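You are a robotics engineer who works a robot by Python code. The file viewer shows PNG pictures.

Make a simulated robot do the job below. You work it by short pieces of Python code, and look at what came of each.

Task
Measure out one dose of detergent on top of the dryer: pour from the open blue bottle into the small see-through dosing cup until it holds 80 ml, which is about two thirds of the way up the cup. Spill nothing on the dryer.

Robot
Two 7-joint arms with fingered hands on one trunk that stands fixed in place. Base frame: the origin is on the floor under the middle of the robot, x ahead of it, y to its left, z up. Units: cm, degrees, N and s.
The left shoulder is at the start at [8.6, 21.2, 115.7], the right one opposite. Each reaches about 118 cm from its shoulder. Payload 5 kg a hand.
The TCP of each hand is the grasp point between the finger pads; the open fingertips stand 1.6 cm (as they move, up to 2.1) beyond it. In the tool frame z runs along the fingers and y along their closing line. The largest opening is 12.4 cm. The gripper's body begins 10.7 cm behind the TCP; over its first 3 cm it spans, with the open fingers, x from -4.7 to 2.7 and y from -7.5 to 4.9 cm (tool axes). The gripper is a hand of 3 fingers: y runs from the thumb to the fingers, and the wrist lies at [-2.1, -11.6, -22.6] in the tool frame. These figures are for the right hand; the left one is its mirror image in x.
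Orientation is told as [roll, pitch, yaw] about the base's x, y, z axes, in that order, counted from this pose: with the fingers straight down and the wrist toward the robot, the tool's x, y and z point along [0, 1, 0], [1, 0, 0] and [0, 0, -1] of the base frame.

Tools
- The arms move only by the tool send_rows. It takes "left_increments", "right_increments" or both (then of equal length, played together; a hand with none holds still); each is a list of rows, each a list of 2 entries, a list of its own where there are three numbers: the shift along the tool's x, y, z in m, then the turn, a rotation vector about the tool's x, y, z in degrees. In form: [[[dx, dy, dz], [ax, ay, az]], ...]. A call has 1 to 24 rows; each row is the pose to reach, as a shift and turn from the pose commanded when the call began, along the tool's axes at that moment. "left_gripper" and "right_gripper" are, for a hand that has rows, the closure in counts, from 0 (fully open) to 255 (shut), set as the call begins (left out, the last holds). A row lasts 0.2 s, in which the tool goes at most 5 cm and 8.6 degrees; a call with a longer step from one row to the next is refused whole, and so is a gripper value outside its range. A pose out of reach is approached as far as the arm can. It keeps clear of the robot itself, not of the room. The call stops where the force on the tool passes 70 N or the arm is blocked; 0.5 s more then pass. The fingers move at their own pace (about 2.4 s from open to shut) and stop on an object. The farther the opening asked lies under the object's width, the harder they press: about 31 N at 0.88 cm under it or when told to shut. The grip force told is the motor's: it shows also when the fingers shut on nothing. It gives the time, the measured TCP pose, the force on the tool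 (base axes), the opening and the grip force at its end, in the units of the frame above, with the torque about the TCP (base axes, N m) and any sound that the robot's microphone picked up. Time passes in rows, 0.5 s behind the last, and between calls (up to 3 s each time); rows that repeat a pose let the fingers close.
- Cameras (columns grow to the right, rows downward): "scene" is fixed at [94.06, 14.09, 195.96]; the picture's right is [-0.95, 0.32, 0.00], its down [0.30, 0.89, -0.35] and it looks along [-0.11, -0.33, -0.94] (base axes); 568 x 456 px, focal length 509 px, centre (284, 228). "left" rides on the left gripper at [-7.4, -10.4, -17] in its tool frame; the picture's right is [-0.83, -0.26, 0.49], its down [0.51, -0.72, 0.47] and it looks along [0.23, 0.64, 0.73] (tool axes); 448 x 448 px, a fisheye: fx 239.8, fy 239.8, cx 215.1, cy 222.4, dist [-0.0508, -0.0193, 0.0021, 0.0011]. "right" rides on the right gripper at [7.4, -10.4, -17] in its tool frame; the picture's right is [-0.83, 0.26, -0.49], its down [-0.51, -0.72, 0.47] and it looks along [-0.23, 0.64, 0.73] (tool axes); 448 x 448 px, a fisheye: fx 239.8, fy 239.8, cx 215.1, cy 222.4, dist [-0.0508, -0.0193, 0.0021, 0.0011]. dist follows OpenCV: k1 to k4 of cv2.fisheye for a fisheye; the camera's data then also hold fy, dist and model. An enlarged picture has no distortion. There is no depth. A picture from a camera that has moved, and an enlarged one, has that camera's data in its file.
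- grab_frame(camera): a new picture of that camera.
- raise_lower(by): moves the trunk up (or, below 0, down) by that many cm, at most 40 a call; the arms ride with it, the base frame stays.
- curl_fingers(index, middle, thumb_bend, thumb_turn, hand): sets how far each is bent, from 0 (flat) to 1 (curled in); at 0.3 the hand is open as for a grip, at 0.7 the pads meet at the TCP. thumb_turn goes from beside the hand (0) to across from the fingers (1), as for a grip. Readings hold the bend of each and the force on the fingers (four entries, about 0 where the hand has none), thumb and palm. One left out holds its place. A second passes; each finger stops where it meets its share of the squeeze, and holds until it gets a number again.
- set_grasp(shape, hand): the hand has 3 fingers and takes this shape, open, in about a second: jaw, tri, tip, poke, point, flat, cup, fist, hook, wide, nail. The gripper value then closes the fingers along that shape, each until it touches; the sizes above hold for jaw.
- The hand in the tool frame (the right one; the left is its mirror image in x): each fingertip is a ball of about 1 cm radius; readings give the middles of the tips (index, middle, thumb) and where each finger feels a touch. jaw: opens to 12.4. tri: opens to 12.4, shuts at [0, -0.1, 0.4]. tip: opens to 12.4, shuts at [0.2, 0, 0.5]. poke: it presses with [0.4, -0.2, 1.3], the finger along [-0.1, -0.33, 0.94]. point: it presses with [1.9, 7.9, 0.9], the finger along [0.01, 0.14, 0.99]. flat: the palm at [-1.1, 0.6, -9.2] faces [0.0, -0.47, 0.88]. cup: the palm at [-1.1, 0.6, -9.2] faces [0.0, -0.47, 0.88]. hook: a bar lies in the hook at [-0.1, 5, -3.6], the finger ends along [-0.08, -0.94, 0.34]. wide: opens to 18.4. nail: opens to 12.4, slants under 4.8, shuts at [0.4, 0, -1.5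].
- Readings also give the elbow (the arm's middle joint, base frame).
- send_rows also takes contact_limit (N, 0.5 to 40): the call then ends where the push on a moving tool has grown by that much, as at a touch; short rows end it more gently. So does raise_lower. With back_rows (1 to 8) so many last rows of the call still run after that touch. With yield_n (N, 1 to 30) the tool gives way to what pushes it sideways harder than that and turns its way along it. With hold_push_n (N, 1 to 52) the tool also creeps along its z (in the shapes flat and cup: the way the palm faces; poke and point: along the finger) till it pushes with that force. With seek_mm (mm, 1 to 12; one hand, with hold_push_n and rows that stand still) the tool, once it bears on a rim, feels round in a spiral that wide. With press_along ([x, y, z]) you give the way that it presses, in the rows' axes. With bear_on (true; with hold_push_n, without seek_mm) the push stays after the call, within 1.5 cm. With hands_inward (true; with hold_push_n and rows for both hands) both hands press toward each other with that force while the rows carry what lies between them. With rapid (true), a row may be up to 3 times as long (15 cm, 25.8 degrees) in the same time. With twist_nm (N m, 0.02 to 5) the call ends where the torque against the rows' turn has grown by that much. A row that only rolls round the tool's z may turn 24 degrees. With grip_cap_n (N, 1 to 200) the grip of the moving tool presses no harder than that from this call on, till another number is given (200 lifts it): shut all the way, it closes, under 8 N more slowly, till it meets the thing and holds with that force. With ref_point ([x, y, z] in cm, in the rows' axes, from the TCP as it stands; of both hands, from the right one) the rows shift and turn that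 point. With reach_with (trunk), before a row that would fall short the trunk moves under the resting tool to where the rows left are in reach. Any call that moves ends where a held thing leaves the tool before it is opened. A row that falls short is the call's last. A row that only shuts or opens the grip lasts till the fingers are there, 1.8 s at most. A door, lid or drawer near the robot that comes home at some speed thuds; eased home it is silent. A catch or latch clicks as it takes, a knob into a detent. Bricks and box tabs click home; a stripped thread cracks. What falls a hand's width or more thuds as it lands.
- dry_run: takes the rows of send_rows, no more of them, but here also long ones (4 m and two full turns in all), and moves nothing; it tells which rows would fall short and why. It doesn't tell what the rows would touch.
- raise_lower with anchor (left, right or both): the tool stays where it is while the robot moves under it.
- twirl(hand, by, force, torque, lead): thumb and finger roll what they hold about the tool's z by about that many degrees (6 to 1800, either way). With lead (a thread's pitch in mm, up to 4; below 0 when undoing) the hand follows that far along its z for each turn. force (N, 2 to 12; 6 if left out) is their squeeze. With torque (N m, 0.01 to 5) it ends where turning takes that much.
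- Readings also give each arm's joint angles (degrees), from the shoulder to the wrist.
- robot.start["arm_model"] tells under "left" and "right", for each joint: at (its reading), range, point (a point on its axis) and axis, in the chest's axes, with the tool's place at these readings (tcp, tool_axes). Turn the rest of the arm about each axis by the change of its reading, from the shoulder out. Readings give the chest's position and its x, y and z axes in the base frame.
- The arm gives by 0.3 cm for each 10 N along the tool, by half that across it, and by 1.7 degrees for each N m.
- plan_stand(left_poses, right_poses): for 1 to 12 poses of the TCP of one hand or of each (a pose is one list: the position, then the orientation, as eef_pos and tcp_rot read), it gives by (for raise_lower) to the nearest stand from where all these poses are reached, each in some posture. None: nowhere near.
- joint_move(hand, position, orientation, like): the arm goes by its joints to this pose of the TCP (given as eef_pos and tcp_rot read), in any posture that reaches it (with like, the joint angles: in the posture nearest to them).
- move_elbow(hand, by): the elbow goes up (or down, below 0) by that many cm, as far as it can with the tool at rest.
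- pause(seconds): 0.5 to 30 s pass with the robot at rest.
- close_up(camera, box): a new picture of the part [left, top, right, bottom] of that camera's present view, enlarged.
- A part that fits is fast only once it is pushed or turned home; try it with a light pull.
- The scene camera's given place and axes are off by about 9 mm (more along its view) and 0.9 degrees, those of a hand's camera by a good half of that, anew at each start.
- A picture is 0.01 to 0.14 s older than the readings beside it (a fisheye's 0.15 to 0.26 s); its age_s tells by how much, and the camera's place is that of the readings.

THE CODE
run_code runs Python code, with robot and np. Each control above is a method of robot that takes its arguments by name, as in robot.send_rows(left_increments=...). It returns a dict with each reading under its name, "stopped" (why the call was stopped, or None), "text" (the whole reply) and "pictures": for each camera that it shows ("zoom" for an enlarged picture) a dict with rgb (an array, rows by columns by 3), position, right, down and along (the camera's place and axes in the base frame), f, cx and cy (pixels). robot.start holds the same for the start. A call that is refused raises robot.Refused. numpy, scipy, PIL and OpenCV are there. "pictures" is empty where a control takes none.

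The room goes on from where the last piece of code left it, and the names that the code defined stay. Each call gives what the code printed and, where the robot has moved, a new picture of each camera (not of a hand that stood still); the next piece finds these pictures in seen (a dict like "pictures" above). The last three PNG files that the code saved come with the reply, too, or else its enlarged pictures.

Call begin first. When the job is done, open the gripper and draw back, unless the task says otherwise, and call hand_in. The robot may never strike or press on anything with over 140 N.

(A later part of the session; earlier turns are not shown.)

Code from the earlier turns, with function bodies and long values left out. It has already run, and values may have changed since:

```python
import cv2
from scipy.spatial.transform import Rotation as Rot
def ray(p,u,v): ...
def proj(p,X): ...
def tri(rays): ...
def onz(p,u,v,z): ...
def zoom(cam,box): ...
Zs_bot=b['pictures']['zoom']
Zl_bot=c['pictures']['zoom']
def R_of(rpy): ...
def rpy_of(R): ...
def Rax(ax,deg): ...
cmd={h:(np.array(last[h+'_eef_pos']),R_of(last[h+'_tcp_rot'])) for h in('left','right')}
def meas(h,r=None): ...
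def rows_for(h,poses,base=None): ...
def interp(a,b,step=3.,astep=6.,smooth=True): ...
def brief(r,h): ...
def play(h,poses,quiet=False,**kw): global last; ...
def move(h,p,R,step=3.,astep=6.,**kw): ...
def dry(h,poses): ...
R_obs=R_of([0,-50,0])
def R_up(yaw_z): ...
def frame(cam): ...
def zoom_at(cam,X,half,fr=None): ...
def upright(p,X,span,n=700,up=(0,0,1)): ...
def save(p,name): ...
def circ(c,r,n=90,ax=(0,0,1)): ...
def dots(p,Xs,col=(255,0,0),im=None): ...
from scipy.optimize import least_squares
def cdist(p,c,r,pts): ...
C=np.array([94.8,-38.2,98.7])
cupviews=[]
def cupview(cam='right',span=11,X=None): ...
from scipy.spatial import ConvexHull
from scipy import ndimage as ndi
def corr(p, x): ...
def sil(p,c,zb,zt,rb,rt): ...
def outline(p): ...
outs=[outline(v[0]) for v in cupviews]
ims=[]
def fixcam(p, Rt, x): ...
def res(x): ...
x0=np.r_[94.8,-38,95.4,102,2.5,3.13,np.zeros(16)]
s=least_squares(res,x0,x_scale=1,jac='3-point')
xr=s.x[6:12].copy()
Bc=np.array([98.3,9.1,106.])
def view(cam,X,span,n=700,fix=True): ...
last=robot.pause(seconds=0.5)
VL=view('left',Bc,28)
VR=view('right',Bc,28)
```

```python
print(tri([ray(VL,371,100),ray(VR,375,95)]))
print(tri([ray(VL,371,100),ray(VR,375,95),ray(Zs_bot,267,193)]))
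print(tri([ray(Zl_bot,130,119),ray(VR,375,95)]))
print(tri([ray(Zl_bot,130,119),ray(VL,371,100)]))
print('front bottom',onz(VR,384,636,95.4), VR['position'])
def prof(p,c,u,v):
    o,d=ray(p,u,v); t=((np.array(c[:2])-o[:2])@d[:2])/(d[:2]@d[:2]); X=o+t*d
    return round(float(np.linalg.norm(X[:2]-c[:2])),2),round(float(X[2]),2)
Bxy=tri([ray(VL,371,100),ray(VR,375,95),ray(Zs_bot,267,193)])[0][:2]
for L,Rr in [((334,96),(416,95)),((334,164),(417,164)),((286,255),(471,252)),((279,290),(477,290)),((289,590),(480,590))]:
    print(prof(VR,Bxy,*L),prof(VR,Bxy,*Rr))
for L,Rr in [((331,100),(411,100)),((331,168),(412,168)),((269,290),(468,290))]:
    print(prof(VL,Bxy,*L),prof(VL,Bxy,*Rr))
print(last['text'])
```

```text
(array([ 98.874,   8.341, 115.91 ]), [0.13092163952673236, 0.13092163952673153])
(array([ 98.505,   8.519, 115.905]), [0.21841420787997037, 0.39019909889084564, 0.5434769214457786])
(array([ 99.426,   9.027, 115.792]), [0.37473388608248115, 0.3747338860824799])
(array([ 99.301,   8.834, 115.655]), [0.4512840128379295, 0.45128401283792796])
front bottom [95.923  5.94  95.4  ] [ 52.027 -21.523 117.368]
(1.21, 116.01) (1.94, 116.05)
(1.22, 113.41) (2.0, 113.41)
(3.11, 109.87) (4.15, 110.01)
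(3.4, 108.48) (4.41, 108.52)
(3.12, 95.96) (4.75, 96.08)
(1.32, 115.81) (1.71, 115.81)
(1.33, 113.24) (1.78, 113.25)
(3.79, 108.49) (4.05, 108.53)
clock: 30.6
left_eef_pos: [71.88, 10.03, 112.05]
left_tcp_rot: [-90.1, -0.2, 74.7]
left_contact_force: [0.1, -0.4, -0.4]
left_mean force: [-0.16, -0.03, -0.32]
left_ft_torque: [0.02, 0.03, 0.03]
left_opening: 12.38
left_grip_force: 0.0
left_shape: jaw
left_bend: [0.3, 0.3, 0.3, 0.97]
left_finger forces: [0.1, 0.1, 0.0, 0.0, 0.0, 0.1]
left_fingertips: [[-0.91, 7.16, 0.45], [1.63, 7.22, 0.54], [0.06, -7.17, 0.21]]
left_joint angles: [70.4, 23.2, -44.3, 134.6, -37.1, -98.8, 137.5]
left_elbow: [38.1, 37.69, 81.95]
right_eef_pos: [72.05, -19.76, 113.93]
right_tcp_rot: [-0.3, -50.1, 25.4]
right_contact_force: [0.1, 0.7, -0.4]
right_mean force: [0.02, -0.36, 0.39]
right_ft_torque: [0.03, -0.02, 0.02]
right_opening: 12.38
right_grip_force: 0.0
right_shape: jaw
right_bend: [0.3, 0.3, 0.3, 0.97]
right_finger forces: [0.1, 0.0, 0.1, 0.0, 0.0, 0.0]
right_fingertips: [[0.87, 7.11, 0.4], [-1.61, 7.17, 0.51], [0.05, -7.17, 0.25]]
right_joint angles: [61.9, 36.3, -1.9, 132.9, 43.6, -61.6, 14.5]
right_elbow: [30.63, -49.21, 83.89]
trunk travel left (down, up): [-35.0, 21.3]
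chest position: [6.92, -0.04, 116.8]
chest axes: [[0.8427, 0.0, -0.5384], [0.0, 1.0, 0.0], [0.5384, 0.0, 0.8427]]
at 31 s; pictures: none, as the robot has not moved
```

```python
r=play('left',[cmd['left']]*6,left_gripper=93)
print(r['left_fingertips'],r['left_bend'])
pt,Rt=meas('left')
z=zoom('scene',[385,270,535,420])
im=z['rgb'].copy()
for zz,col in[(0,(255,0,0)),(-2,(0,255,0)),(-4,(255,255,0))]:
    im=dots(z,circ(pt+Rt[:,2]*zz,3.93),col,im)
im=dots(z,np.array([pt+Rt@np.array(t) for t in r['left_fingertips']]),(255,0,255),im)
for t in r['left_fingertips']:
    im=dots(z,circ(pt+Rt@np.array(t),1,30),(255,0,255),im)
save(cv2.resize(im,None,fx=1.6,fy=1.6),'a.png')
```

```text
left t 33.3 pos [71.88, 10.02, 112.05] rot [-90.1, -0.2, 74.8] F [0.2, 0.9, 0.5] T [0.01, 0.0, -0.03] open 8.02 grip 0.1 q [70.4, 23.2, -44.3, 134.6, -37.1, -98.7, 137.5] elbow [38.1, 37.69, 81.95] stopped None
[[-0.85, 4.91, 0.49], [1.51, 4.88, 0.55], [0.05, -5.03, 0.39]] [0.44, 0.45, 0.44, 0.99]
at 33 s; pictures: scene, left, a.png
```

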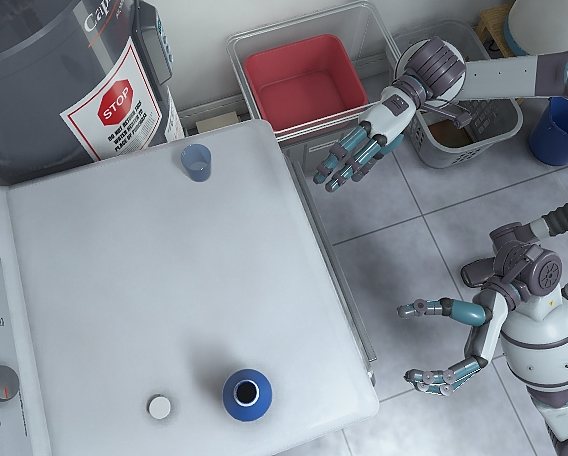

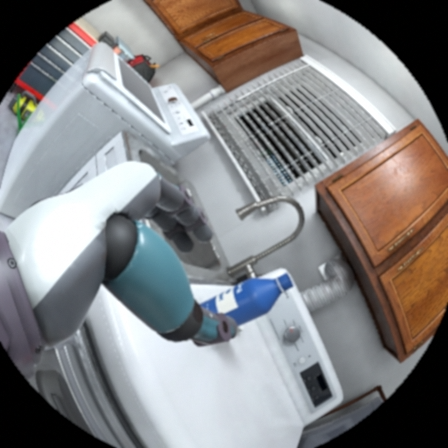

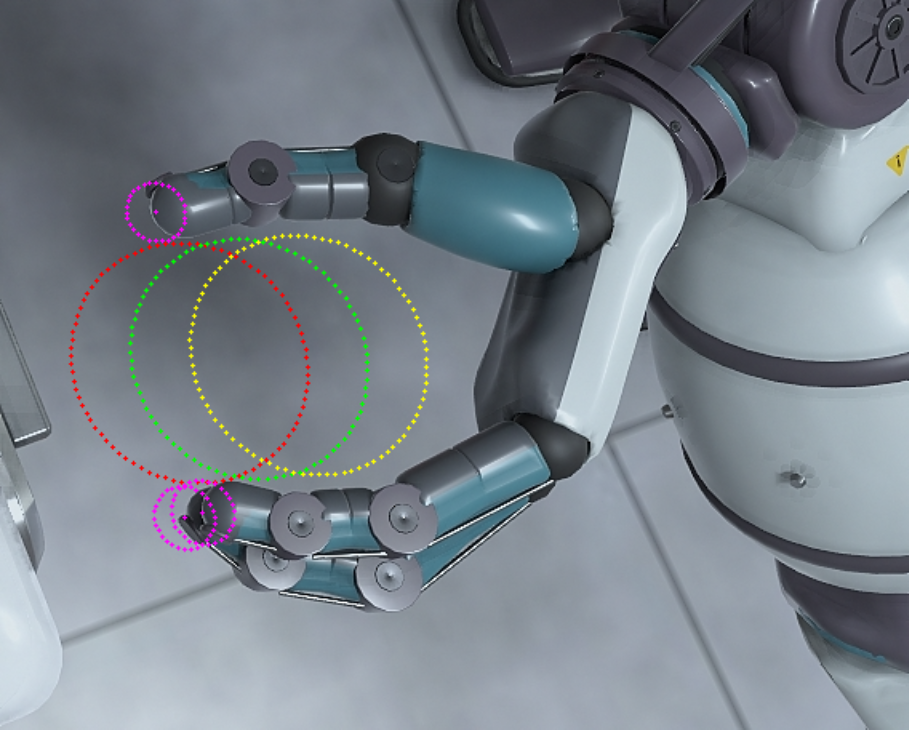

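```python
import time
Bxy=np.array([99.0,8.5]); ZT=95.4
Rg=R_up(-45); zg=104.3
pg=np.r_[Bxy,zg]+Rg[:,2]*3.5
r=move('left',pg-Rg[:,2]*20+[0,0,6],Rg,left_gripper=0)
t0=time.time()
for i in range(4):
    r=robot.pause(seconds=10); print(r['left_mean force'],r['left_ft_torque'],r['right_mean force'],time.time()-t0)
last=r
W=cmd['left'][0]+Rg@np.array([1,-6,-12])
save(view('right',W,45),'a.png')
```

```text
left t 35.8 pos [87.31, 20.28, 110.44] rot [-90.2, 0.0, 44.7] F [0.1, 0.7, -0.8] T [0.0, -0.02, -0.04] open 12.3 grip 0.1 q [70.8, 46.3, -32.0, 115.1, 3.9, -43.8, 141.3] elbow [32.3, 54.55, 90.31] stopped None
[0.04, -0.05, 0.04] [-0.02, -0.01, -0.01] [0.06, 0.0, -0.01] 12.450988292694092
[0.03, 0.01, 0.01] [-0.02, -0.01, -0.01] [0.02, 0.06, -0.05] 26.211905241012573
[0.01, -0.03, 0.05] [0.02, 0.02, 0.02] [-0.04, 0.02, -0.14] 40.57440900802612
[0.06, -0.05, 0.05] [0.0, -0.02, -0.02] [-0.02, -0.07, -0.08] 56.213802337646484
at 76 s; pictures: scene, left, a.png
```

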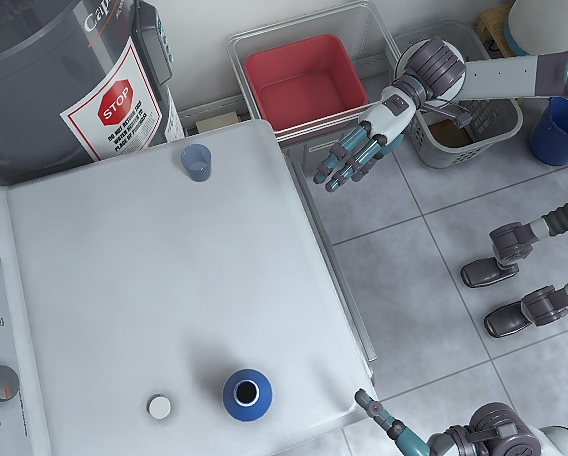

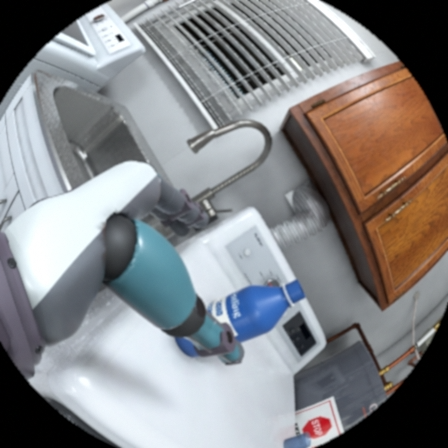

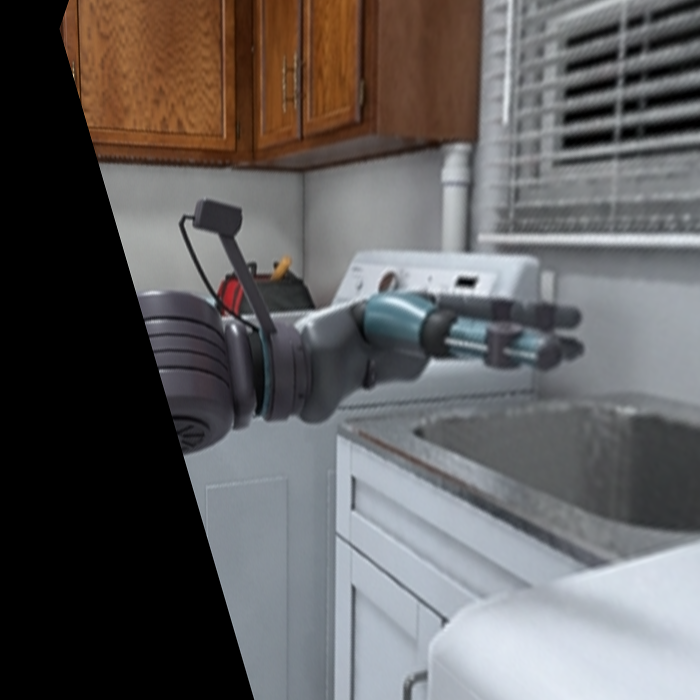

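```python
def pour_pose(th,lip,psi=-25,beta=40,mouth_t=np.array([-11.6,0,-3.5]),rl=1.5):
    a=np.array([np.cos(np.radians(psi)),np.sin(np.radians(psi)),0]); d=np.array([a[1],-a[0],0])
    Ru=R_up(psi-beta); lip_t=mouth_t+Ru.T@d*rl
    R=Rax(a,th)@Ru
    return np.array(lip)-R@lip_t,R
dry('left',[(pg,Rg),(pg+[0,0,10],Rg)]+[pour_pose(th,[95.5,-38.3,z]) for th,z in[(0,126),(30,120),(60,110),(75,105),(90,104),(105,104)]])
r=move('left',pg-Rg[:,2]*12,Rg,step=2,contact_limit=8)
VL2=view('left',np.r_[Bxy,108],26); VL2p=meas('left'); save(VL2,'a.png')
```

```text
every row is in reach
left fingertips at the last pose, as now bent (base frame): [[106.1, -33.2, 110.9], [107.3, -31.1, 111.8], [99.2, -25.9, 100.9]]
left t 80.2 pos [93.03, 14.45, 104.44] rot [-90.1, 0.0, 44.7] F [0.4, -0.3, 0.6] T [-0.02, -0.03, -0.02] open 12.3 grip 0.1 q [71.3, 35.8, -35.3, 105.2, -5.0, -40.2, 141.2] elbow [36.09, 47.48, 86.27] stopped None
at 80 s; pictures: scene, left, a.png
```

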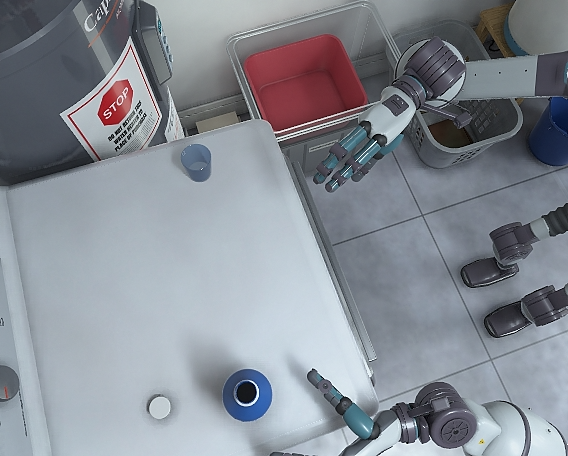

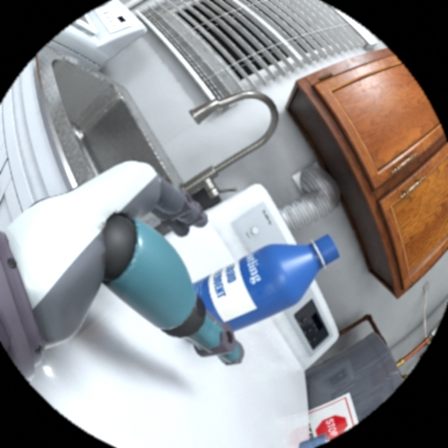

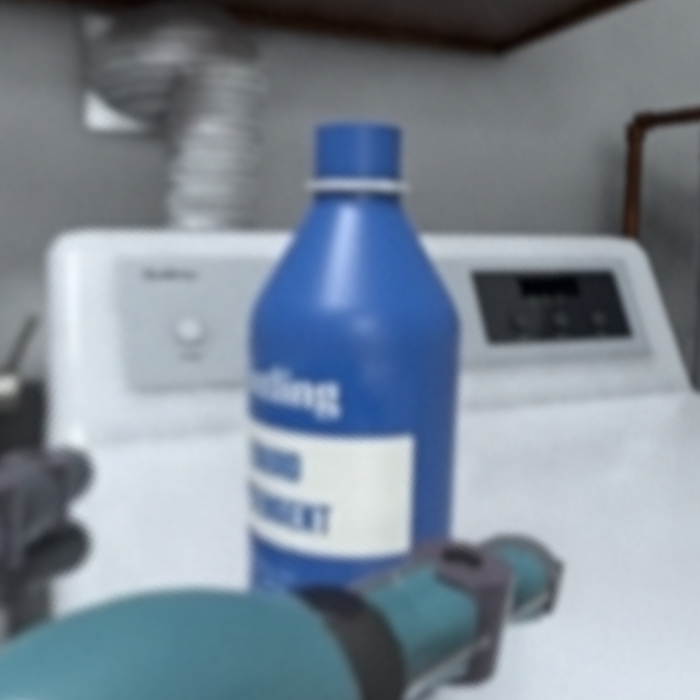

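```python
Bxy=np.array([99.05,8.7]); pg=np.r_[Bxy,zg]+Rg[:,2]*3.5
r=move('left',pg,Rg,step=1.2,contact_limit=3)
print(r['left_finger forces'])
z=zoom('scene',[185,335,335,456]); save(cv2.resize(z['rgb'],None,fx=1.5,fy=1.5),'a.png')
save(view('right',pg+Rg@np.array([1,-6,-12]),45),'b.png')
```

```text
left t 85.7 pos [101.51, 6.09, 104.32] rot [-90.1, 0.0, 44.7] F [0.2, 0.2, 0.8] T [-0.04, -0.02, 0.03] open 12.3 grip 0.0 q [79.6, 23.3, -39.1, 89.7, -9.6, -37.7, 140.1] elbow [43.33, 37.99, 87.19] stopped None
[0.0, 0.1, 0.0, 0.0, 0.0, 0.1]
at 86 s; pictures: scene, left, a.png, b.png
```

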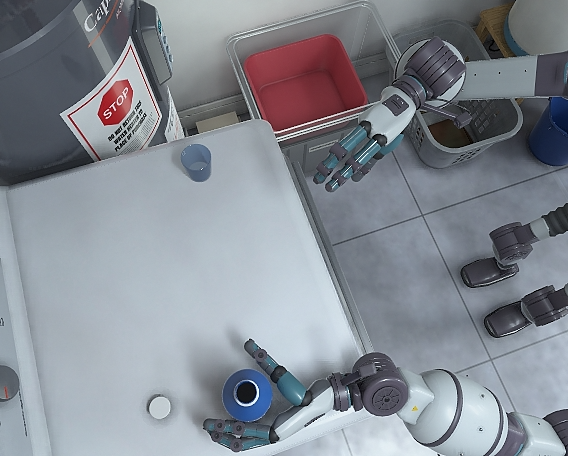

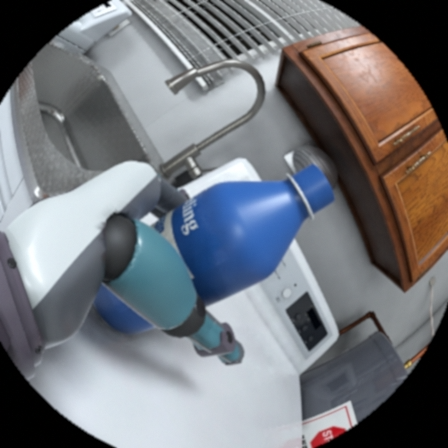

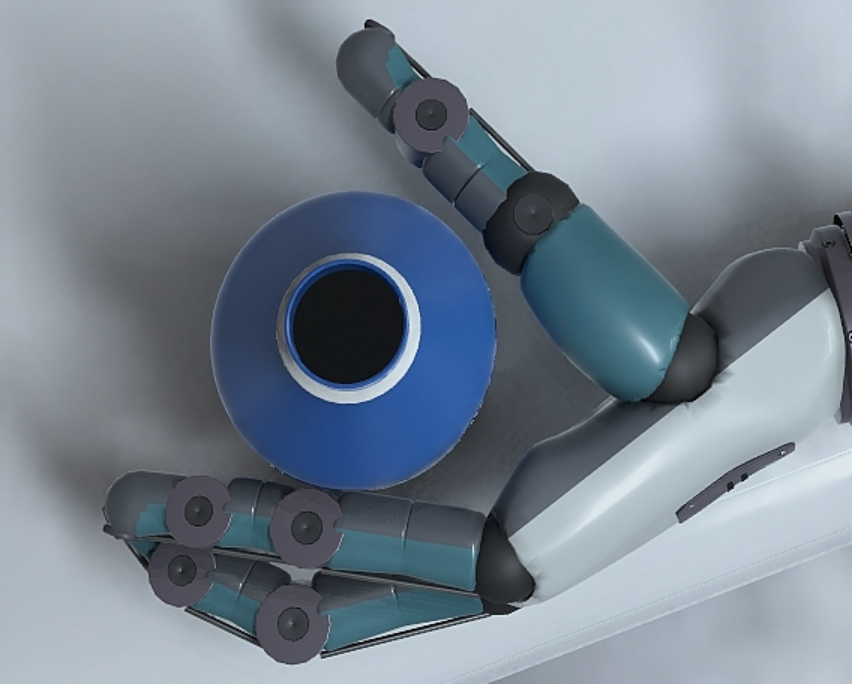

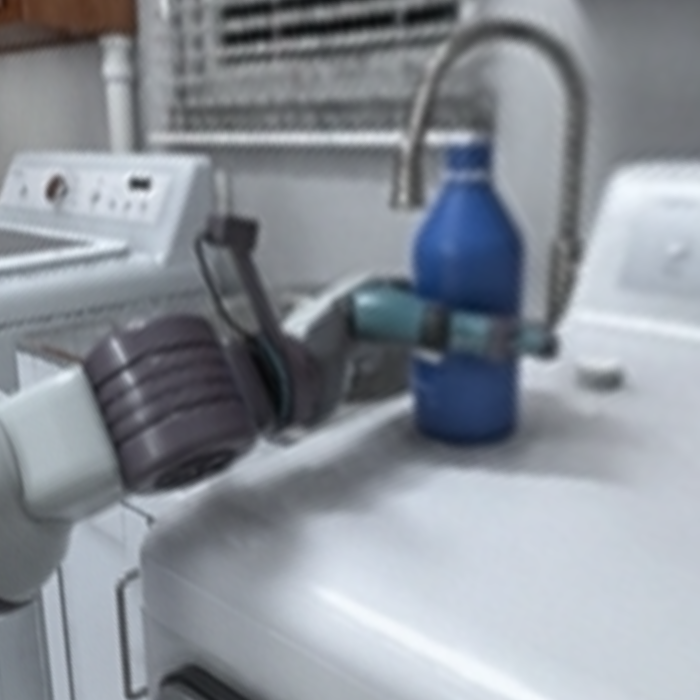

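```python
pg=pg+Rg[:,1]*0.3
r=move('left',pg,Rg,step=1)
r=play('left',[cmd['left']]*12,left_gripper=255,grip_cap_n=7)
print(r['text'])
z=zoom('scene',[185,335,335,456]); save(cv2.resize(z['rgb'],None,fx=1.5,fy=1.5),'a.png')
```

```text
left t 86.2 pos [101.7, 6.45, 104.3] rot [-90.1, 0.0, 44.7] F [-0.2, 0.5, -1.2] T [0.02, -0.04, 0.02] open 12.3 grip 0.0 q [79.8, 23.3, -39.0, 89.1, -9.4, -37.3, 139.9] elbow [43.35, 38.14, 86.97] stopped None
left t 91.8 pos [101.53, 6.35, 104.37] rot [-89.9, -0.1, 44.9] F [-0.5, -0.3, 0.4] T [0.07, -0.04, 0.08] open 6.69 grip 7.3 q [79.8, 23.3, -39.0, 89.3, -9.6, -37.5, 139.9] elbow [43.27, 38.03, 86.94] stopped None
clock: 91.8
left_eef_pos: [101.53, 6.35, 104.37]
left_tcp_rot: [-89.9, -0.1, 44.9]
left_contact_force: [-0.5, -0.3, 0.4]
left_mean force: [-0.15, -0.05, 0.03]
left_ft_torque: [0.07, -0.04, 0.08]
left_opening: 6.69
left_grip_force: 7.3
left_shape: jaw
left_bend: [0.37, 0.57, 0.5, 1.0]
left_finger forces: [0.1, 4.8, 0.1, 0.0, 5.5, 0.0]
left_fingertips: [[-0.83, 5.92, 0.71], [1.58, 2.9, 0.59], [-0.06, -3.88, 0.35]]
left_touch: [-, [1.56, 2.28, 0.02], [-0.15, -3.84, -2.99]]
left_joint angles: [79.8, 23.3, -39.0, 89.3, -9.6, -37.5, 139.9]
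left_elbow: [43.27, 38.03, 86.94]
right_eef_pos: [72.02, -19.77, 113.94]
right_tcp_rot: [-0.3, -50.1, 25.4]
right_contact_force: [-0.8, 0.2, 0.5]
right_mean force: [-0.01, 0.09, 0.13]
right_ft_torque: [-0.03, -0.03, -0.03]
right_opening: 12.38
right_grip_force: 0.1
right_shape: jaw
right_bend: [0.3, 0.3, 0.3, 0.97]
right_finger forces: [0.1, 0.0, 0.0, 0.0, 0.0, 0.0]
right_fingertips: [[0.87, 7.11, 0.4], [-1.61, 7.17, 0.51], [0.05, -7.17, 0.25]]
right_joint angles: [62.0, 36.3, -1.9, 132.9, 43.6, -61.6, 14.5]
right_elbow: [30.63, -49.21, 83.89]
left joints allow a turn about the tool's z of: [330.0, -200.0]
trunk travel left (down, up): [-35.0, 21.3]
chest position: [6.91, -0.05, 116.76]
chest axes: [[0.8426, 0.0, -0.5386], [0.0, 1.0, 0.0], [0.5386, 0.0, 0.8426]]
at 92 s; pictures: scene, left, a.png
```

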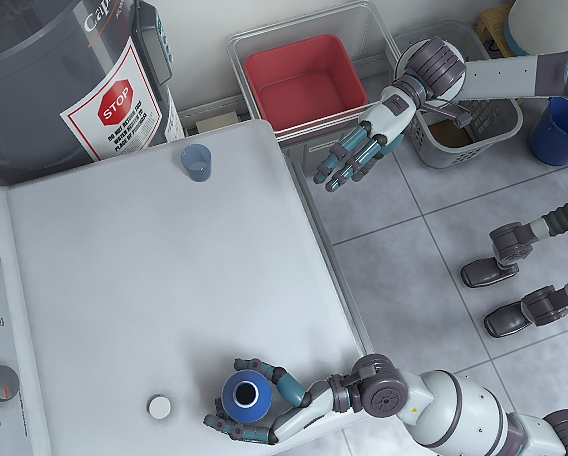

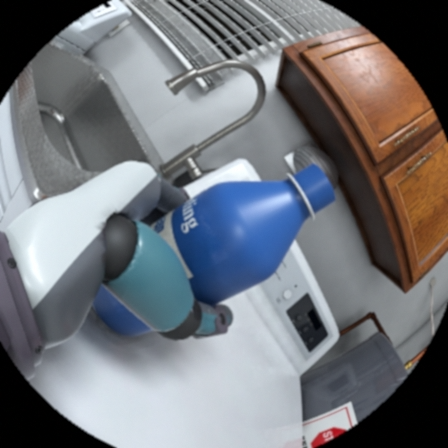

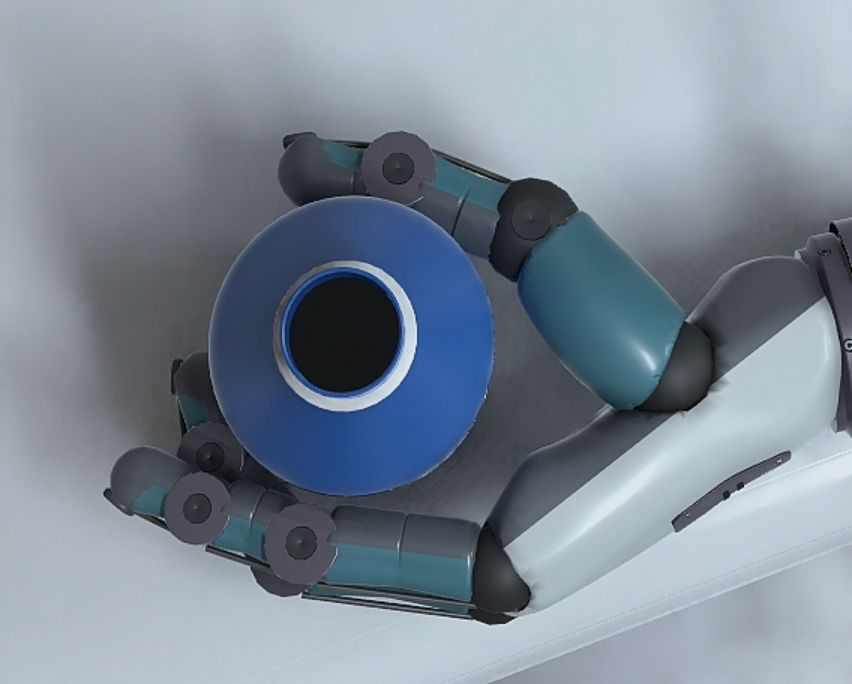

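```python
def hand(r): print({k:r[k] for k in r if k in('left_bend','left_finger forces','left_fingertips','left_touch','left_mean force','left_grip_force','left_opening')})
r=play('left',[cmd['left']]*10,left_gripper=255,grip_cap_n=18); hand(r)
z=zoom('scene',[185,335,335,456]); save(cv2.resize(z['rgb'],None,fx=1.5,fy=1.5),'a.png')
```

```text
left t 93.9 pos [101.52, 6.35, 104.4] rot [-89.9, -0.1, 44.9] F [-0.3, -1.1, 0.2] T [0.08, -0.08, 0.02] open 5.97 grip 17.8 q [79.8, 23.3, -39.0, 89.3, -9.5, -37.5, 139.9] elbow [43.27, 38.03, 86.94] stopped None
{'left_mean force': [-0.86, -0.2, 1.16], 'left_opening': 5.97, 'left_grip_force': 17.8, 'left_bend': [0.44, 0.57, 0.53, 1.0], 'left_finger forces': [1.3, 14.0, 0.0, 0.0, 15.9, 0.0], 'left_fingertips': [[-0.76, 4.81, 0.74], [1.6, 2.98, 0.61], [-0.1, -3.37, 0.33]], 'left_touch': [[-1.08, 4.31, -3.43], [1.66, 2.49, 0.16], [-0.12, -3.58, -3.09]]}
at 94 s; pictures: scene, left, a.png
```

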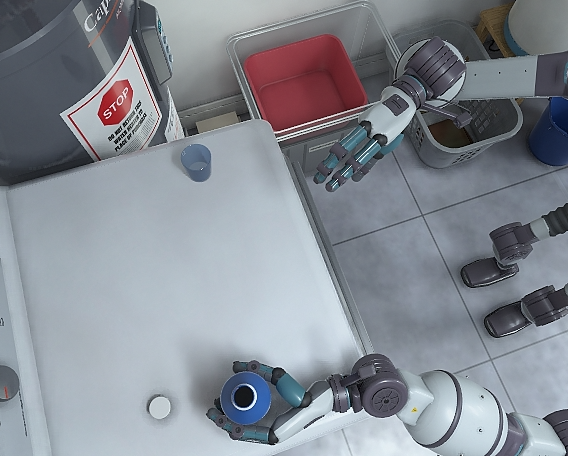

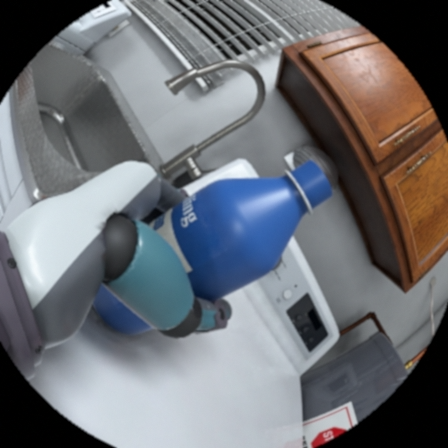

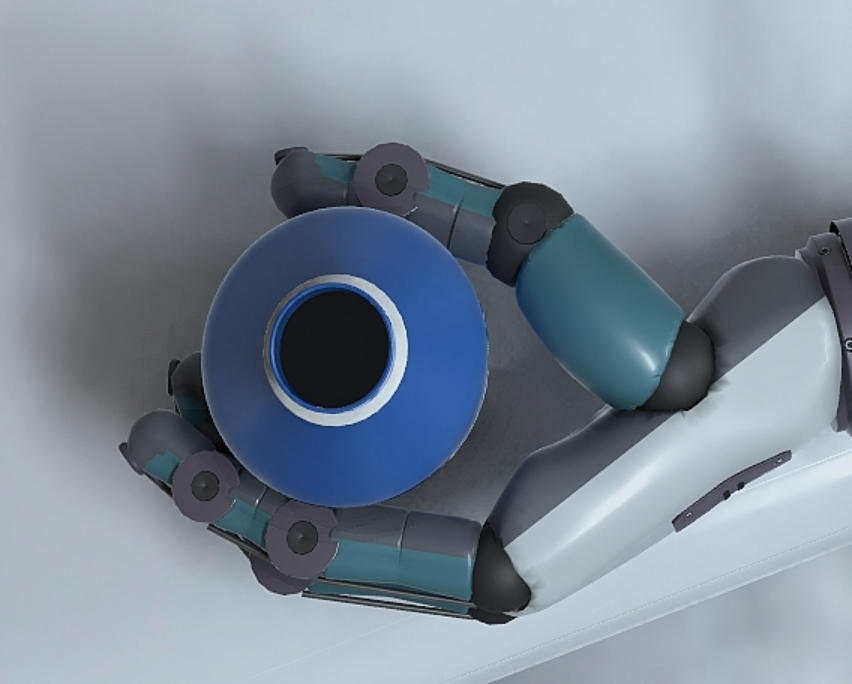

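```python
r=robot.curl_fingers(hand='left',index=0.62); last=r; hand(r)
r=robot.pause(seconds=1.5); last=r; hand(r); brief(r,'left')
z=zoom('scene',[185,335,335,456]); save(cv2.resize(z['rgb'],None,fx=1.5,fy=1.5),'a.png')
```

```text
{'left_mean force': [-1.43, -0.64, 0.93], 'left_opening': 6.36, 'left_grip_force': 17.7, 'left_bend': [0.47, 0.57, 0.53, 1.0], 'left_finger forces': [7.3, 9.8, 0.1, 0.0, 18.4, 0.0], 'left_fingertips': [[-0.88, 4.3, 0.74], [1.57, 3.0, 0.56], [-0.02, -3.47, 0.33]], 'left_touch': [[-1.09, 4.17, -3.38], [1.66, 2.38, 0.13], [-0.07, -3.73, -3.15]]}
{'left_mean force': [-1.25, -0.49, 0.32], 'left_opening': 6.36, 'left_grip_force': 17.8, 'left_bend': [0.47, 0.57, 0.53, 1.0], 'left_finger forces': [7.3, 9.8, 0.1, 0.1, 18.4, 0.0], 'left_fingertips': [[-0.88, 4.3, 0.74], [1.57, 3.0, 0.56], [-0.02, -3.47, 0.33]], 'left_touch': [[-1.12, 4.15, -3.49], [1.61, 2.42, 0.12], [-0.06, -3.72, -3.13]]}
left t 96.3 pos [101.53, 6.35, 104.37] rot [-89.9, 0.0, 44.9] F [-1.4, -1.3, 0.3] T [0.03, 0.0, 0.02] open 6.36 grip 17.8 q [79.8, 23.3, -39.0, 89.3, -9.5, -37.6, 139.9] elbow [43.27, 38.03, 86.94] stopped None
at 96 s; pictures: scene, left, a.png
```

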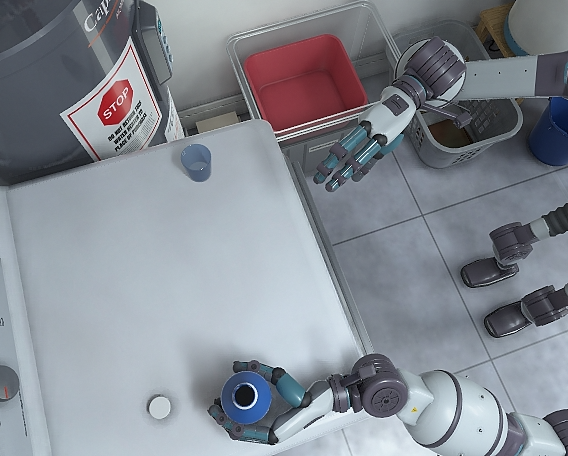

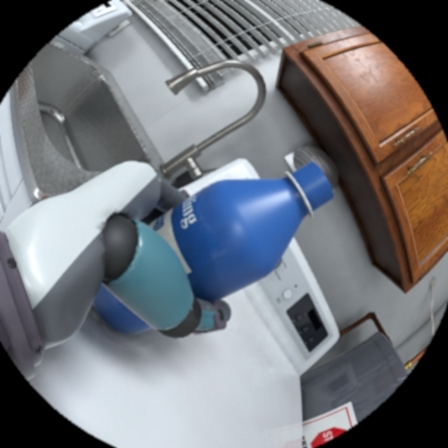

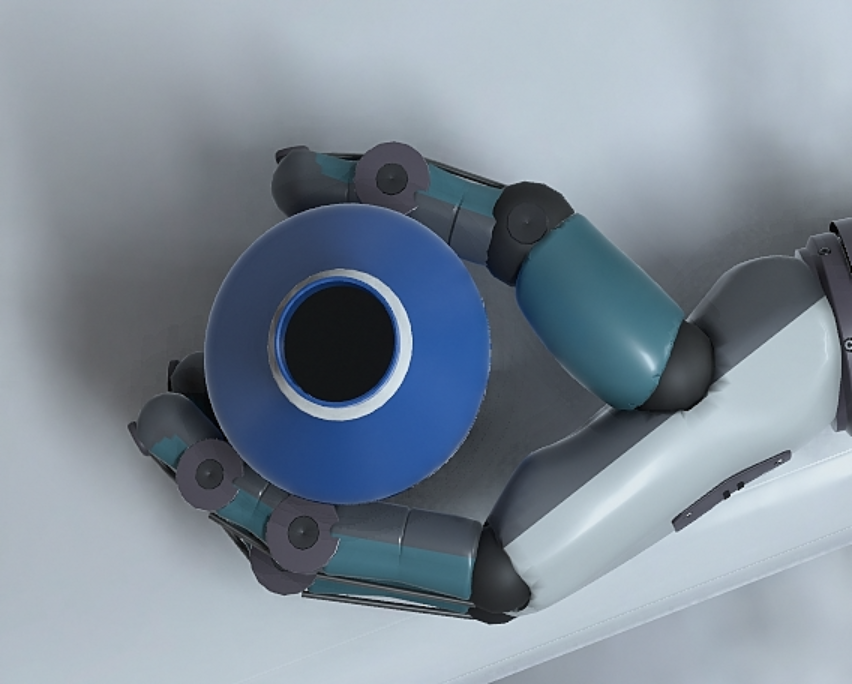

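```python
r=play('left',[cmd['left']]*3,grip_cap_n=27); hand(r)
r=robot.curl_fingers(hand='left',index=0.68,middle=0.68,thumb_bend=0.68); last=r; hand(r)
r=robot.pause(seconds=1.5); last=r; hand(r); brief(r,'left')
z=zoom('scene',[185,335,335,456]); save(cv2.resize(z['rgb'],None,fx=1.5,fy=1.5),'a.png')
```

```text
left t 97.0 pos [101.53, 6.35, 104.37] rot [-89.9, 0.0, 44.9] F [-0.7, -1.2, 0.1] T [-0.01, -0.01, 0.02] open 6.36 grip 17.6 q [79.8, 23.3, -39.0, 89.3, -9.5, -37.6, 139.9] elbow [43.27, 38.03, 86.94] stopped None
{'left_mean force': [-1.68, -0.65, 0.52], 'left_opening': 6.36, 'left_grip_force': 17.6, 'left_bend': [0.47, 0.57, 0.53, 1.0], 'left_finger forces': [7.3, 9.9, 0.1, 0.0, 18.4, 0.0], 'left_fingertips': [[-0.88, 4.3, 0.74], [1.57, 3.0, 0.56], [-0.02, -3.47, 0.33]], 'left_touch': [[-1.08, 4.23, -3.42], [1.59, 2.37, 0.13], [-0.03, -3.76, -3.09]]}
{'left_mean force': [-1.36, -0.39, 0.72], 'left_opening': 6.36, 'left_grip_force': 23.5, 'left_bend': [0.5, 0.54, 0.57, 1.0], 'left_finger forces': [13.9, 8.2, 0.2, 0.0, 23.9, 0.0], 'left_fingertips': [[-0.88, 3.91, 0.63], [1.72, 3.02, 1.0], [0.08, -3.9, 0.48]], 'left_touch': [[-1.09, 4.23, -3.22], [1.73, 3.84, -1.44], [0.01, -3.66, -2.92]]}
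{'left_mean force': [-1.12, -0.51, 1.59], 'left_opening': 6.34, 'left_grip_force': 24.1, 'left_bend': [0.5, 0.54, 0.57, 1.0], 'left_finger forces': [13.9, 8.7, 0.1, 0.0, 24.2, 0.0], 'left_fingertips': [[-0.84, 4.04, 0.6], [1.72, 3.02, 1.0], [0.08, -3.78, 0.51]], 'left_touch': [[-1.06, 4.18, -3.26], [1.7, 3.97, -1.41], [-0.05, -3.62, -2.9]]}
left t 99.4 pos [101.52, 6.35, 104.39] rot [-89.9, -0.2, 44.9] F [-1.1, 0.0, 1.7] T [0.13, -0.04, 0.03] open 6.34 grip 24.1 q [79.8, 23.4, -39.1, 89.3, -9.5, -37.5, 139.9] elbow [43.2, 38.2, 87.23] stopped None
at 99 s; pictures: scene, a.png
```

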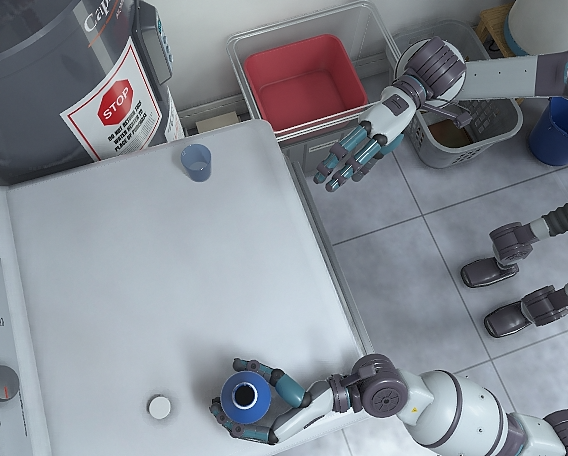

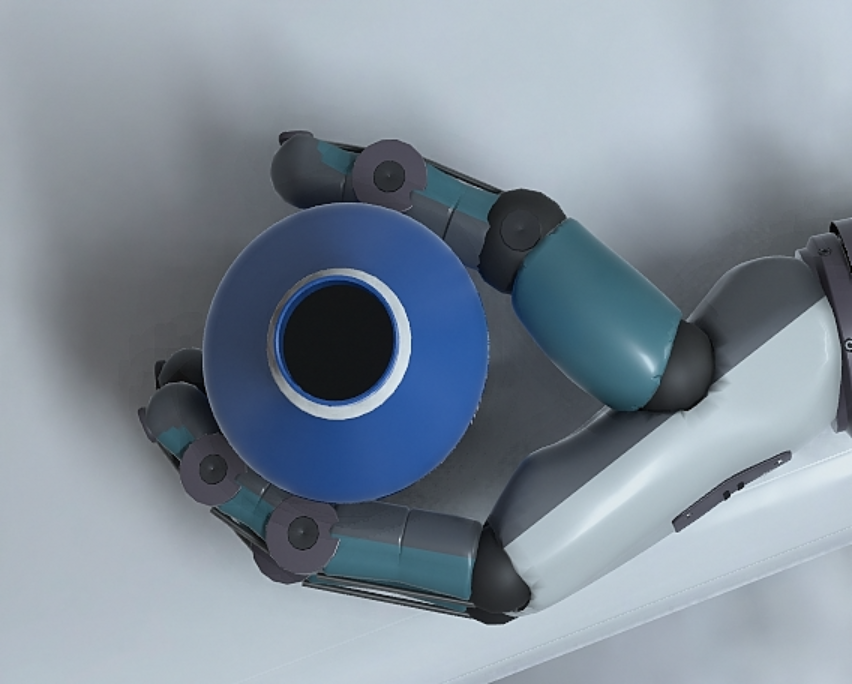

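```python
G0=frame('left')
r=move('left',pg+[0,0,3],Rg,step=0.6); hand(r)
G1=frame('left')
def weigh(n=2,sec=20):
    global last
    o=[]
    for i in range(n):
        last=robot.pause(seconds=sec); o.append(last['left_mean force'])
    print('weigh',np.array(o)[:,2],np.mean(o,0)); return np.mean(o,0)
w0=weigh(3,15); hand(last)
G2=frame('left')
Ts=[robot.pause(seconds=0.5)['left_ft_torque'] for i in range(6)]; print(np.mean(Ts,0))
save(np.hstack([g['rgb'] for g in(G0,G1,G2)]),'a.png')
save(view('right',pg+[-2,2,4],30),'b.png')
```

```text
left t 101.4 pos [101.83, 6.46, 107.28] rot [-90.2, 0.0, 44.9] F [0.6, 0.9, -4.3] T [-0.13, -0.12, -0.04] open 6.34 grip 22.8 q [82.0, 23.8, -39.5, 90.0, -7.0, -39.3, 139.0] elbow [44.51, 38.19, 88.87] stopped None
{'left_opening': 6.34, 'left_grip_force': 22.8, 'left_bend': [0.5, 0.54, 0.57, 1.0], 'left_finger forces': [14.1, 9.1, 0.0, 0.0, 23.8, 0.1], 'left_fingertips': [[-0.84, 4.04, 0.6], [1.72, 3.02, 1.0], [0.08, -3.78, 0.51]], 'left_touch': [[-1.14, 4.16, -3.19], [1.79, 3.88, -1.38], [-0.05, -3.68, -2.92]]}
weigh [-3.78 -3.83 -3.81] [-0.003  0.007 -3.807]
{'left_mean force': [0.0, -0.02, -3.81], 'left_opening': 6.34, 'left_grip_force': 23.5, 'left_bend': [0.5, 0.54, 0.57, 1.0], 'left_finger forces': [14.0, 9.0, 0.0, 0.0, 23.9, 0.0], 'left_fingertips': [[-0.84, 4.04, 0.6], [1.72, 3.02, 1.0], [0.08, -3.78, 0.51]], 'left_touch': [[-1.04, 4.14, -3.24], [1.83, 3.93, -1.38], [0.02, -3.71, -2.91]]}
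[-0.1   -0.067  0.017]
at 149 s; pictures: scene, left, a.png, b.png
```

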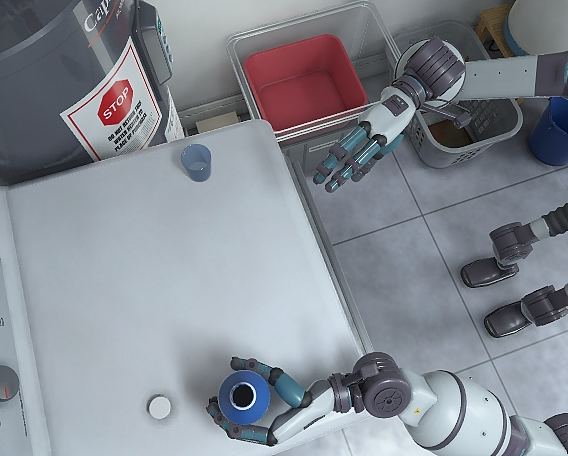

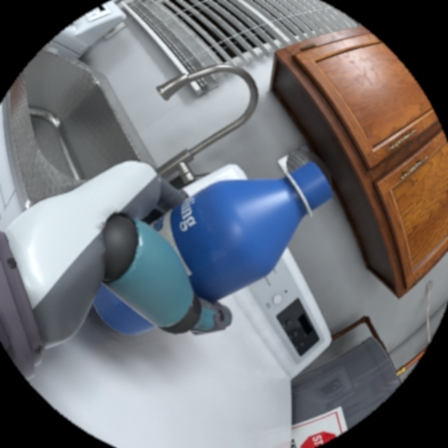

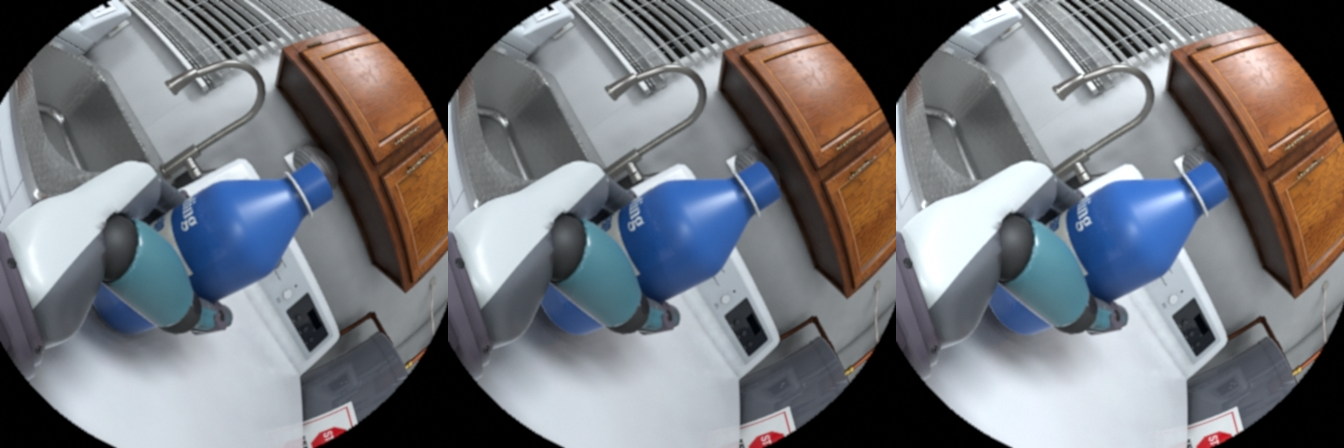

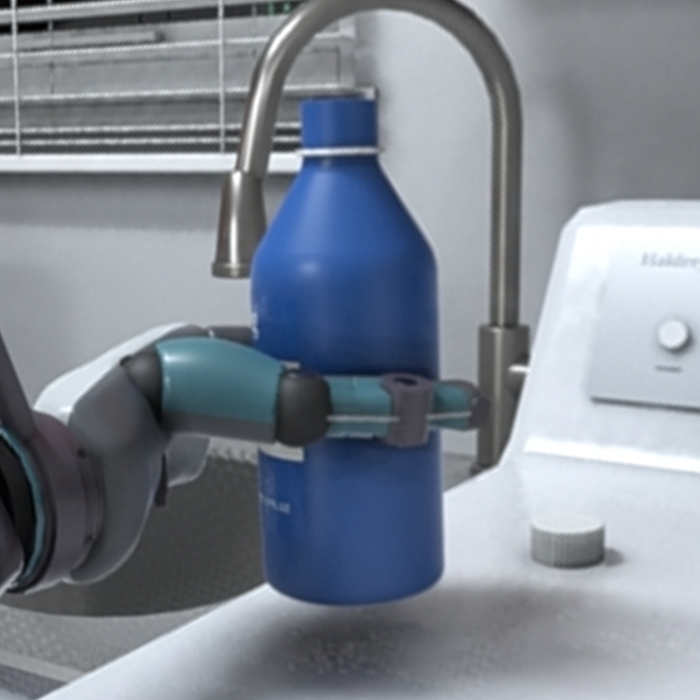

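```python
def rin(h): return np.interp(h,[0.2,13.4,18,20.5],[3.8,3.8,1.42,1.42])
def vol(th,head=0):
    h=np.linspace(0.2,20.5,800); r=rin(h); t=np.radians(th)
    # height = h cos t - u sin t ; lip at u=+1.42
    zl=20.5*np.cos(t)-1.42*np.sin(t)+head
    u=np.clip((h*np.cos(t)-zl)/np.sin(t)/r,-1,1)
    A=r*r*(np.arccos(u)-u*np.sqrt(1-u*u))
    return np.trapezoid(A,h) if hasattr(np,'trapezoid') else np.trapz(A,h)
for th in range(60,94,2): print(th,round(vol(th)),round(vol(th,0.3)))
r=move('right',[72,-48,109],R_obs)
r=move('left',pg+[0,0,8],Rg,step=1.5)
p,R=pour_pose(0,[99,-20,123]); print(p)
r=move('left',p,R,step=2,astep=3); hand(r)
```

```text
60 686 697
62 678 690
64 668 682
66 655 671
68 640 658
70 622 643
72 599 623
74 570 598
76 533 565
78 487 523
80 438 475
82 386 424
84 334 372
86 282 319
88 230 267
90 181 216
92 134 168
right t 152.9 pos [72.16, -47.7, 108.89] rot [-0.1, -50.0, 0.5] F [-0.7, 0.1, -0.3] T [0.03, -0.01, 0.04] open 12.38 grip 0.0 q [42.3, 41.9, 23.5, 125.8, 40.5, -54.4, 10.2] elbow [17.55, -54.16, 81.81] stopped None
left t 154.3 pos [101.61, 6.27, 112.42] rot [-89.8, -0.2, 44.9] F [-0.2, 2.0, -3.3] T [-0.1, -0.09, 0.0] open 6.34 grip 23.4 q [86.0, 24.5, -39.9, 91.4, -2.1, -43.2, 136.1] elbow [45.9, 39.04, 91.42] stopped None
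[101.113 -21.813 111.4  ]
left t 159.1 pos [101.19, -22.0, 111.44] rot [-90.1, 0.3, 24.9] F [0.1, -0.7, -4.0] T [-0.1, -0.06, 0.01] open 6.33 grip 23.5 q [94.5, 6.5, -50.8, 74.2, 3.5, -30.4, 133.0] elbow [51.92, 23.81, 95.06] stopped None
{'left_opening': 6.33, 'left_grip_force': 23.5, 'left_bend': [0.5, 0.54, 0.57, 1.0], 'left_finger forces': [13.9, 9.1, 0.1, 0.0, 23.6, 0.1], 'left_fingertips': [[-0.84, 4.04, 0.6], [1.72, 3.02, 1.0], [0.08, -3.78, 0.51]], 'left_touch': [[-1.19, 4.14, -3.17], [1.85, 3.9, -1.36], [0.0, -3.72, -2.84]]}
at 159 s; pictures: scene, right, left
```

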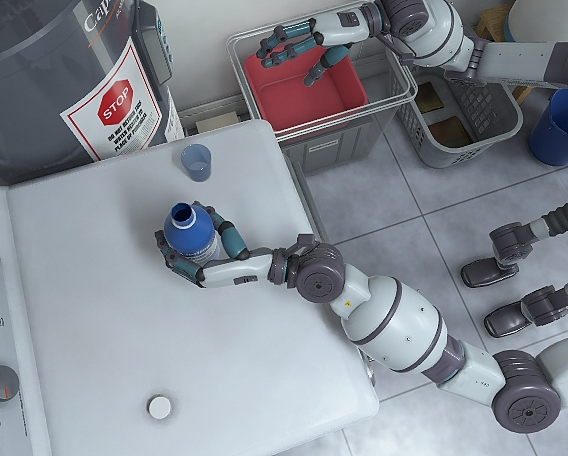

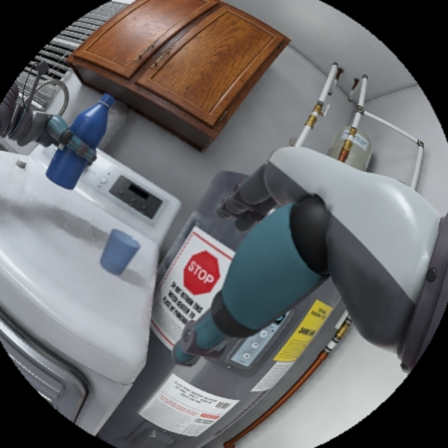

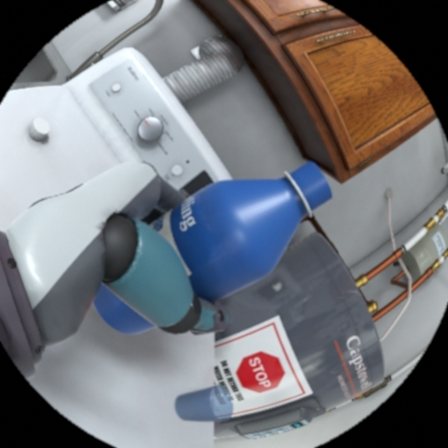

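```python
last=robot.pause(seconds=1)
mt=np.array([-11.6,0,-3.5])
pt,Rt=meas('left'); M=pt+Rt@mt; print(M)
A=[view(c,M,10,500) for c in('right','left','scene')]
CL=view('left',C,11); CLp=meas('left')
mv0=(A,(pt,Rt))
save(np.hstack([x['rgb'] for x in A]),'a.png'); save(CL,'b.png')
save(view('right',pt+Rt@np.array([-1,0,-3.5]),28),'c.png')
```

```text
[ 99.666 -18.815 123.03 ]
at 160 s; pictures: scene, a.png, b.png, c.png
```

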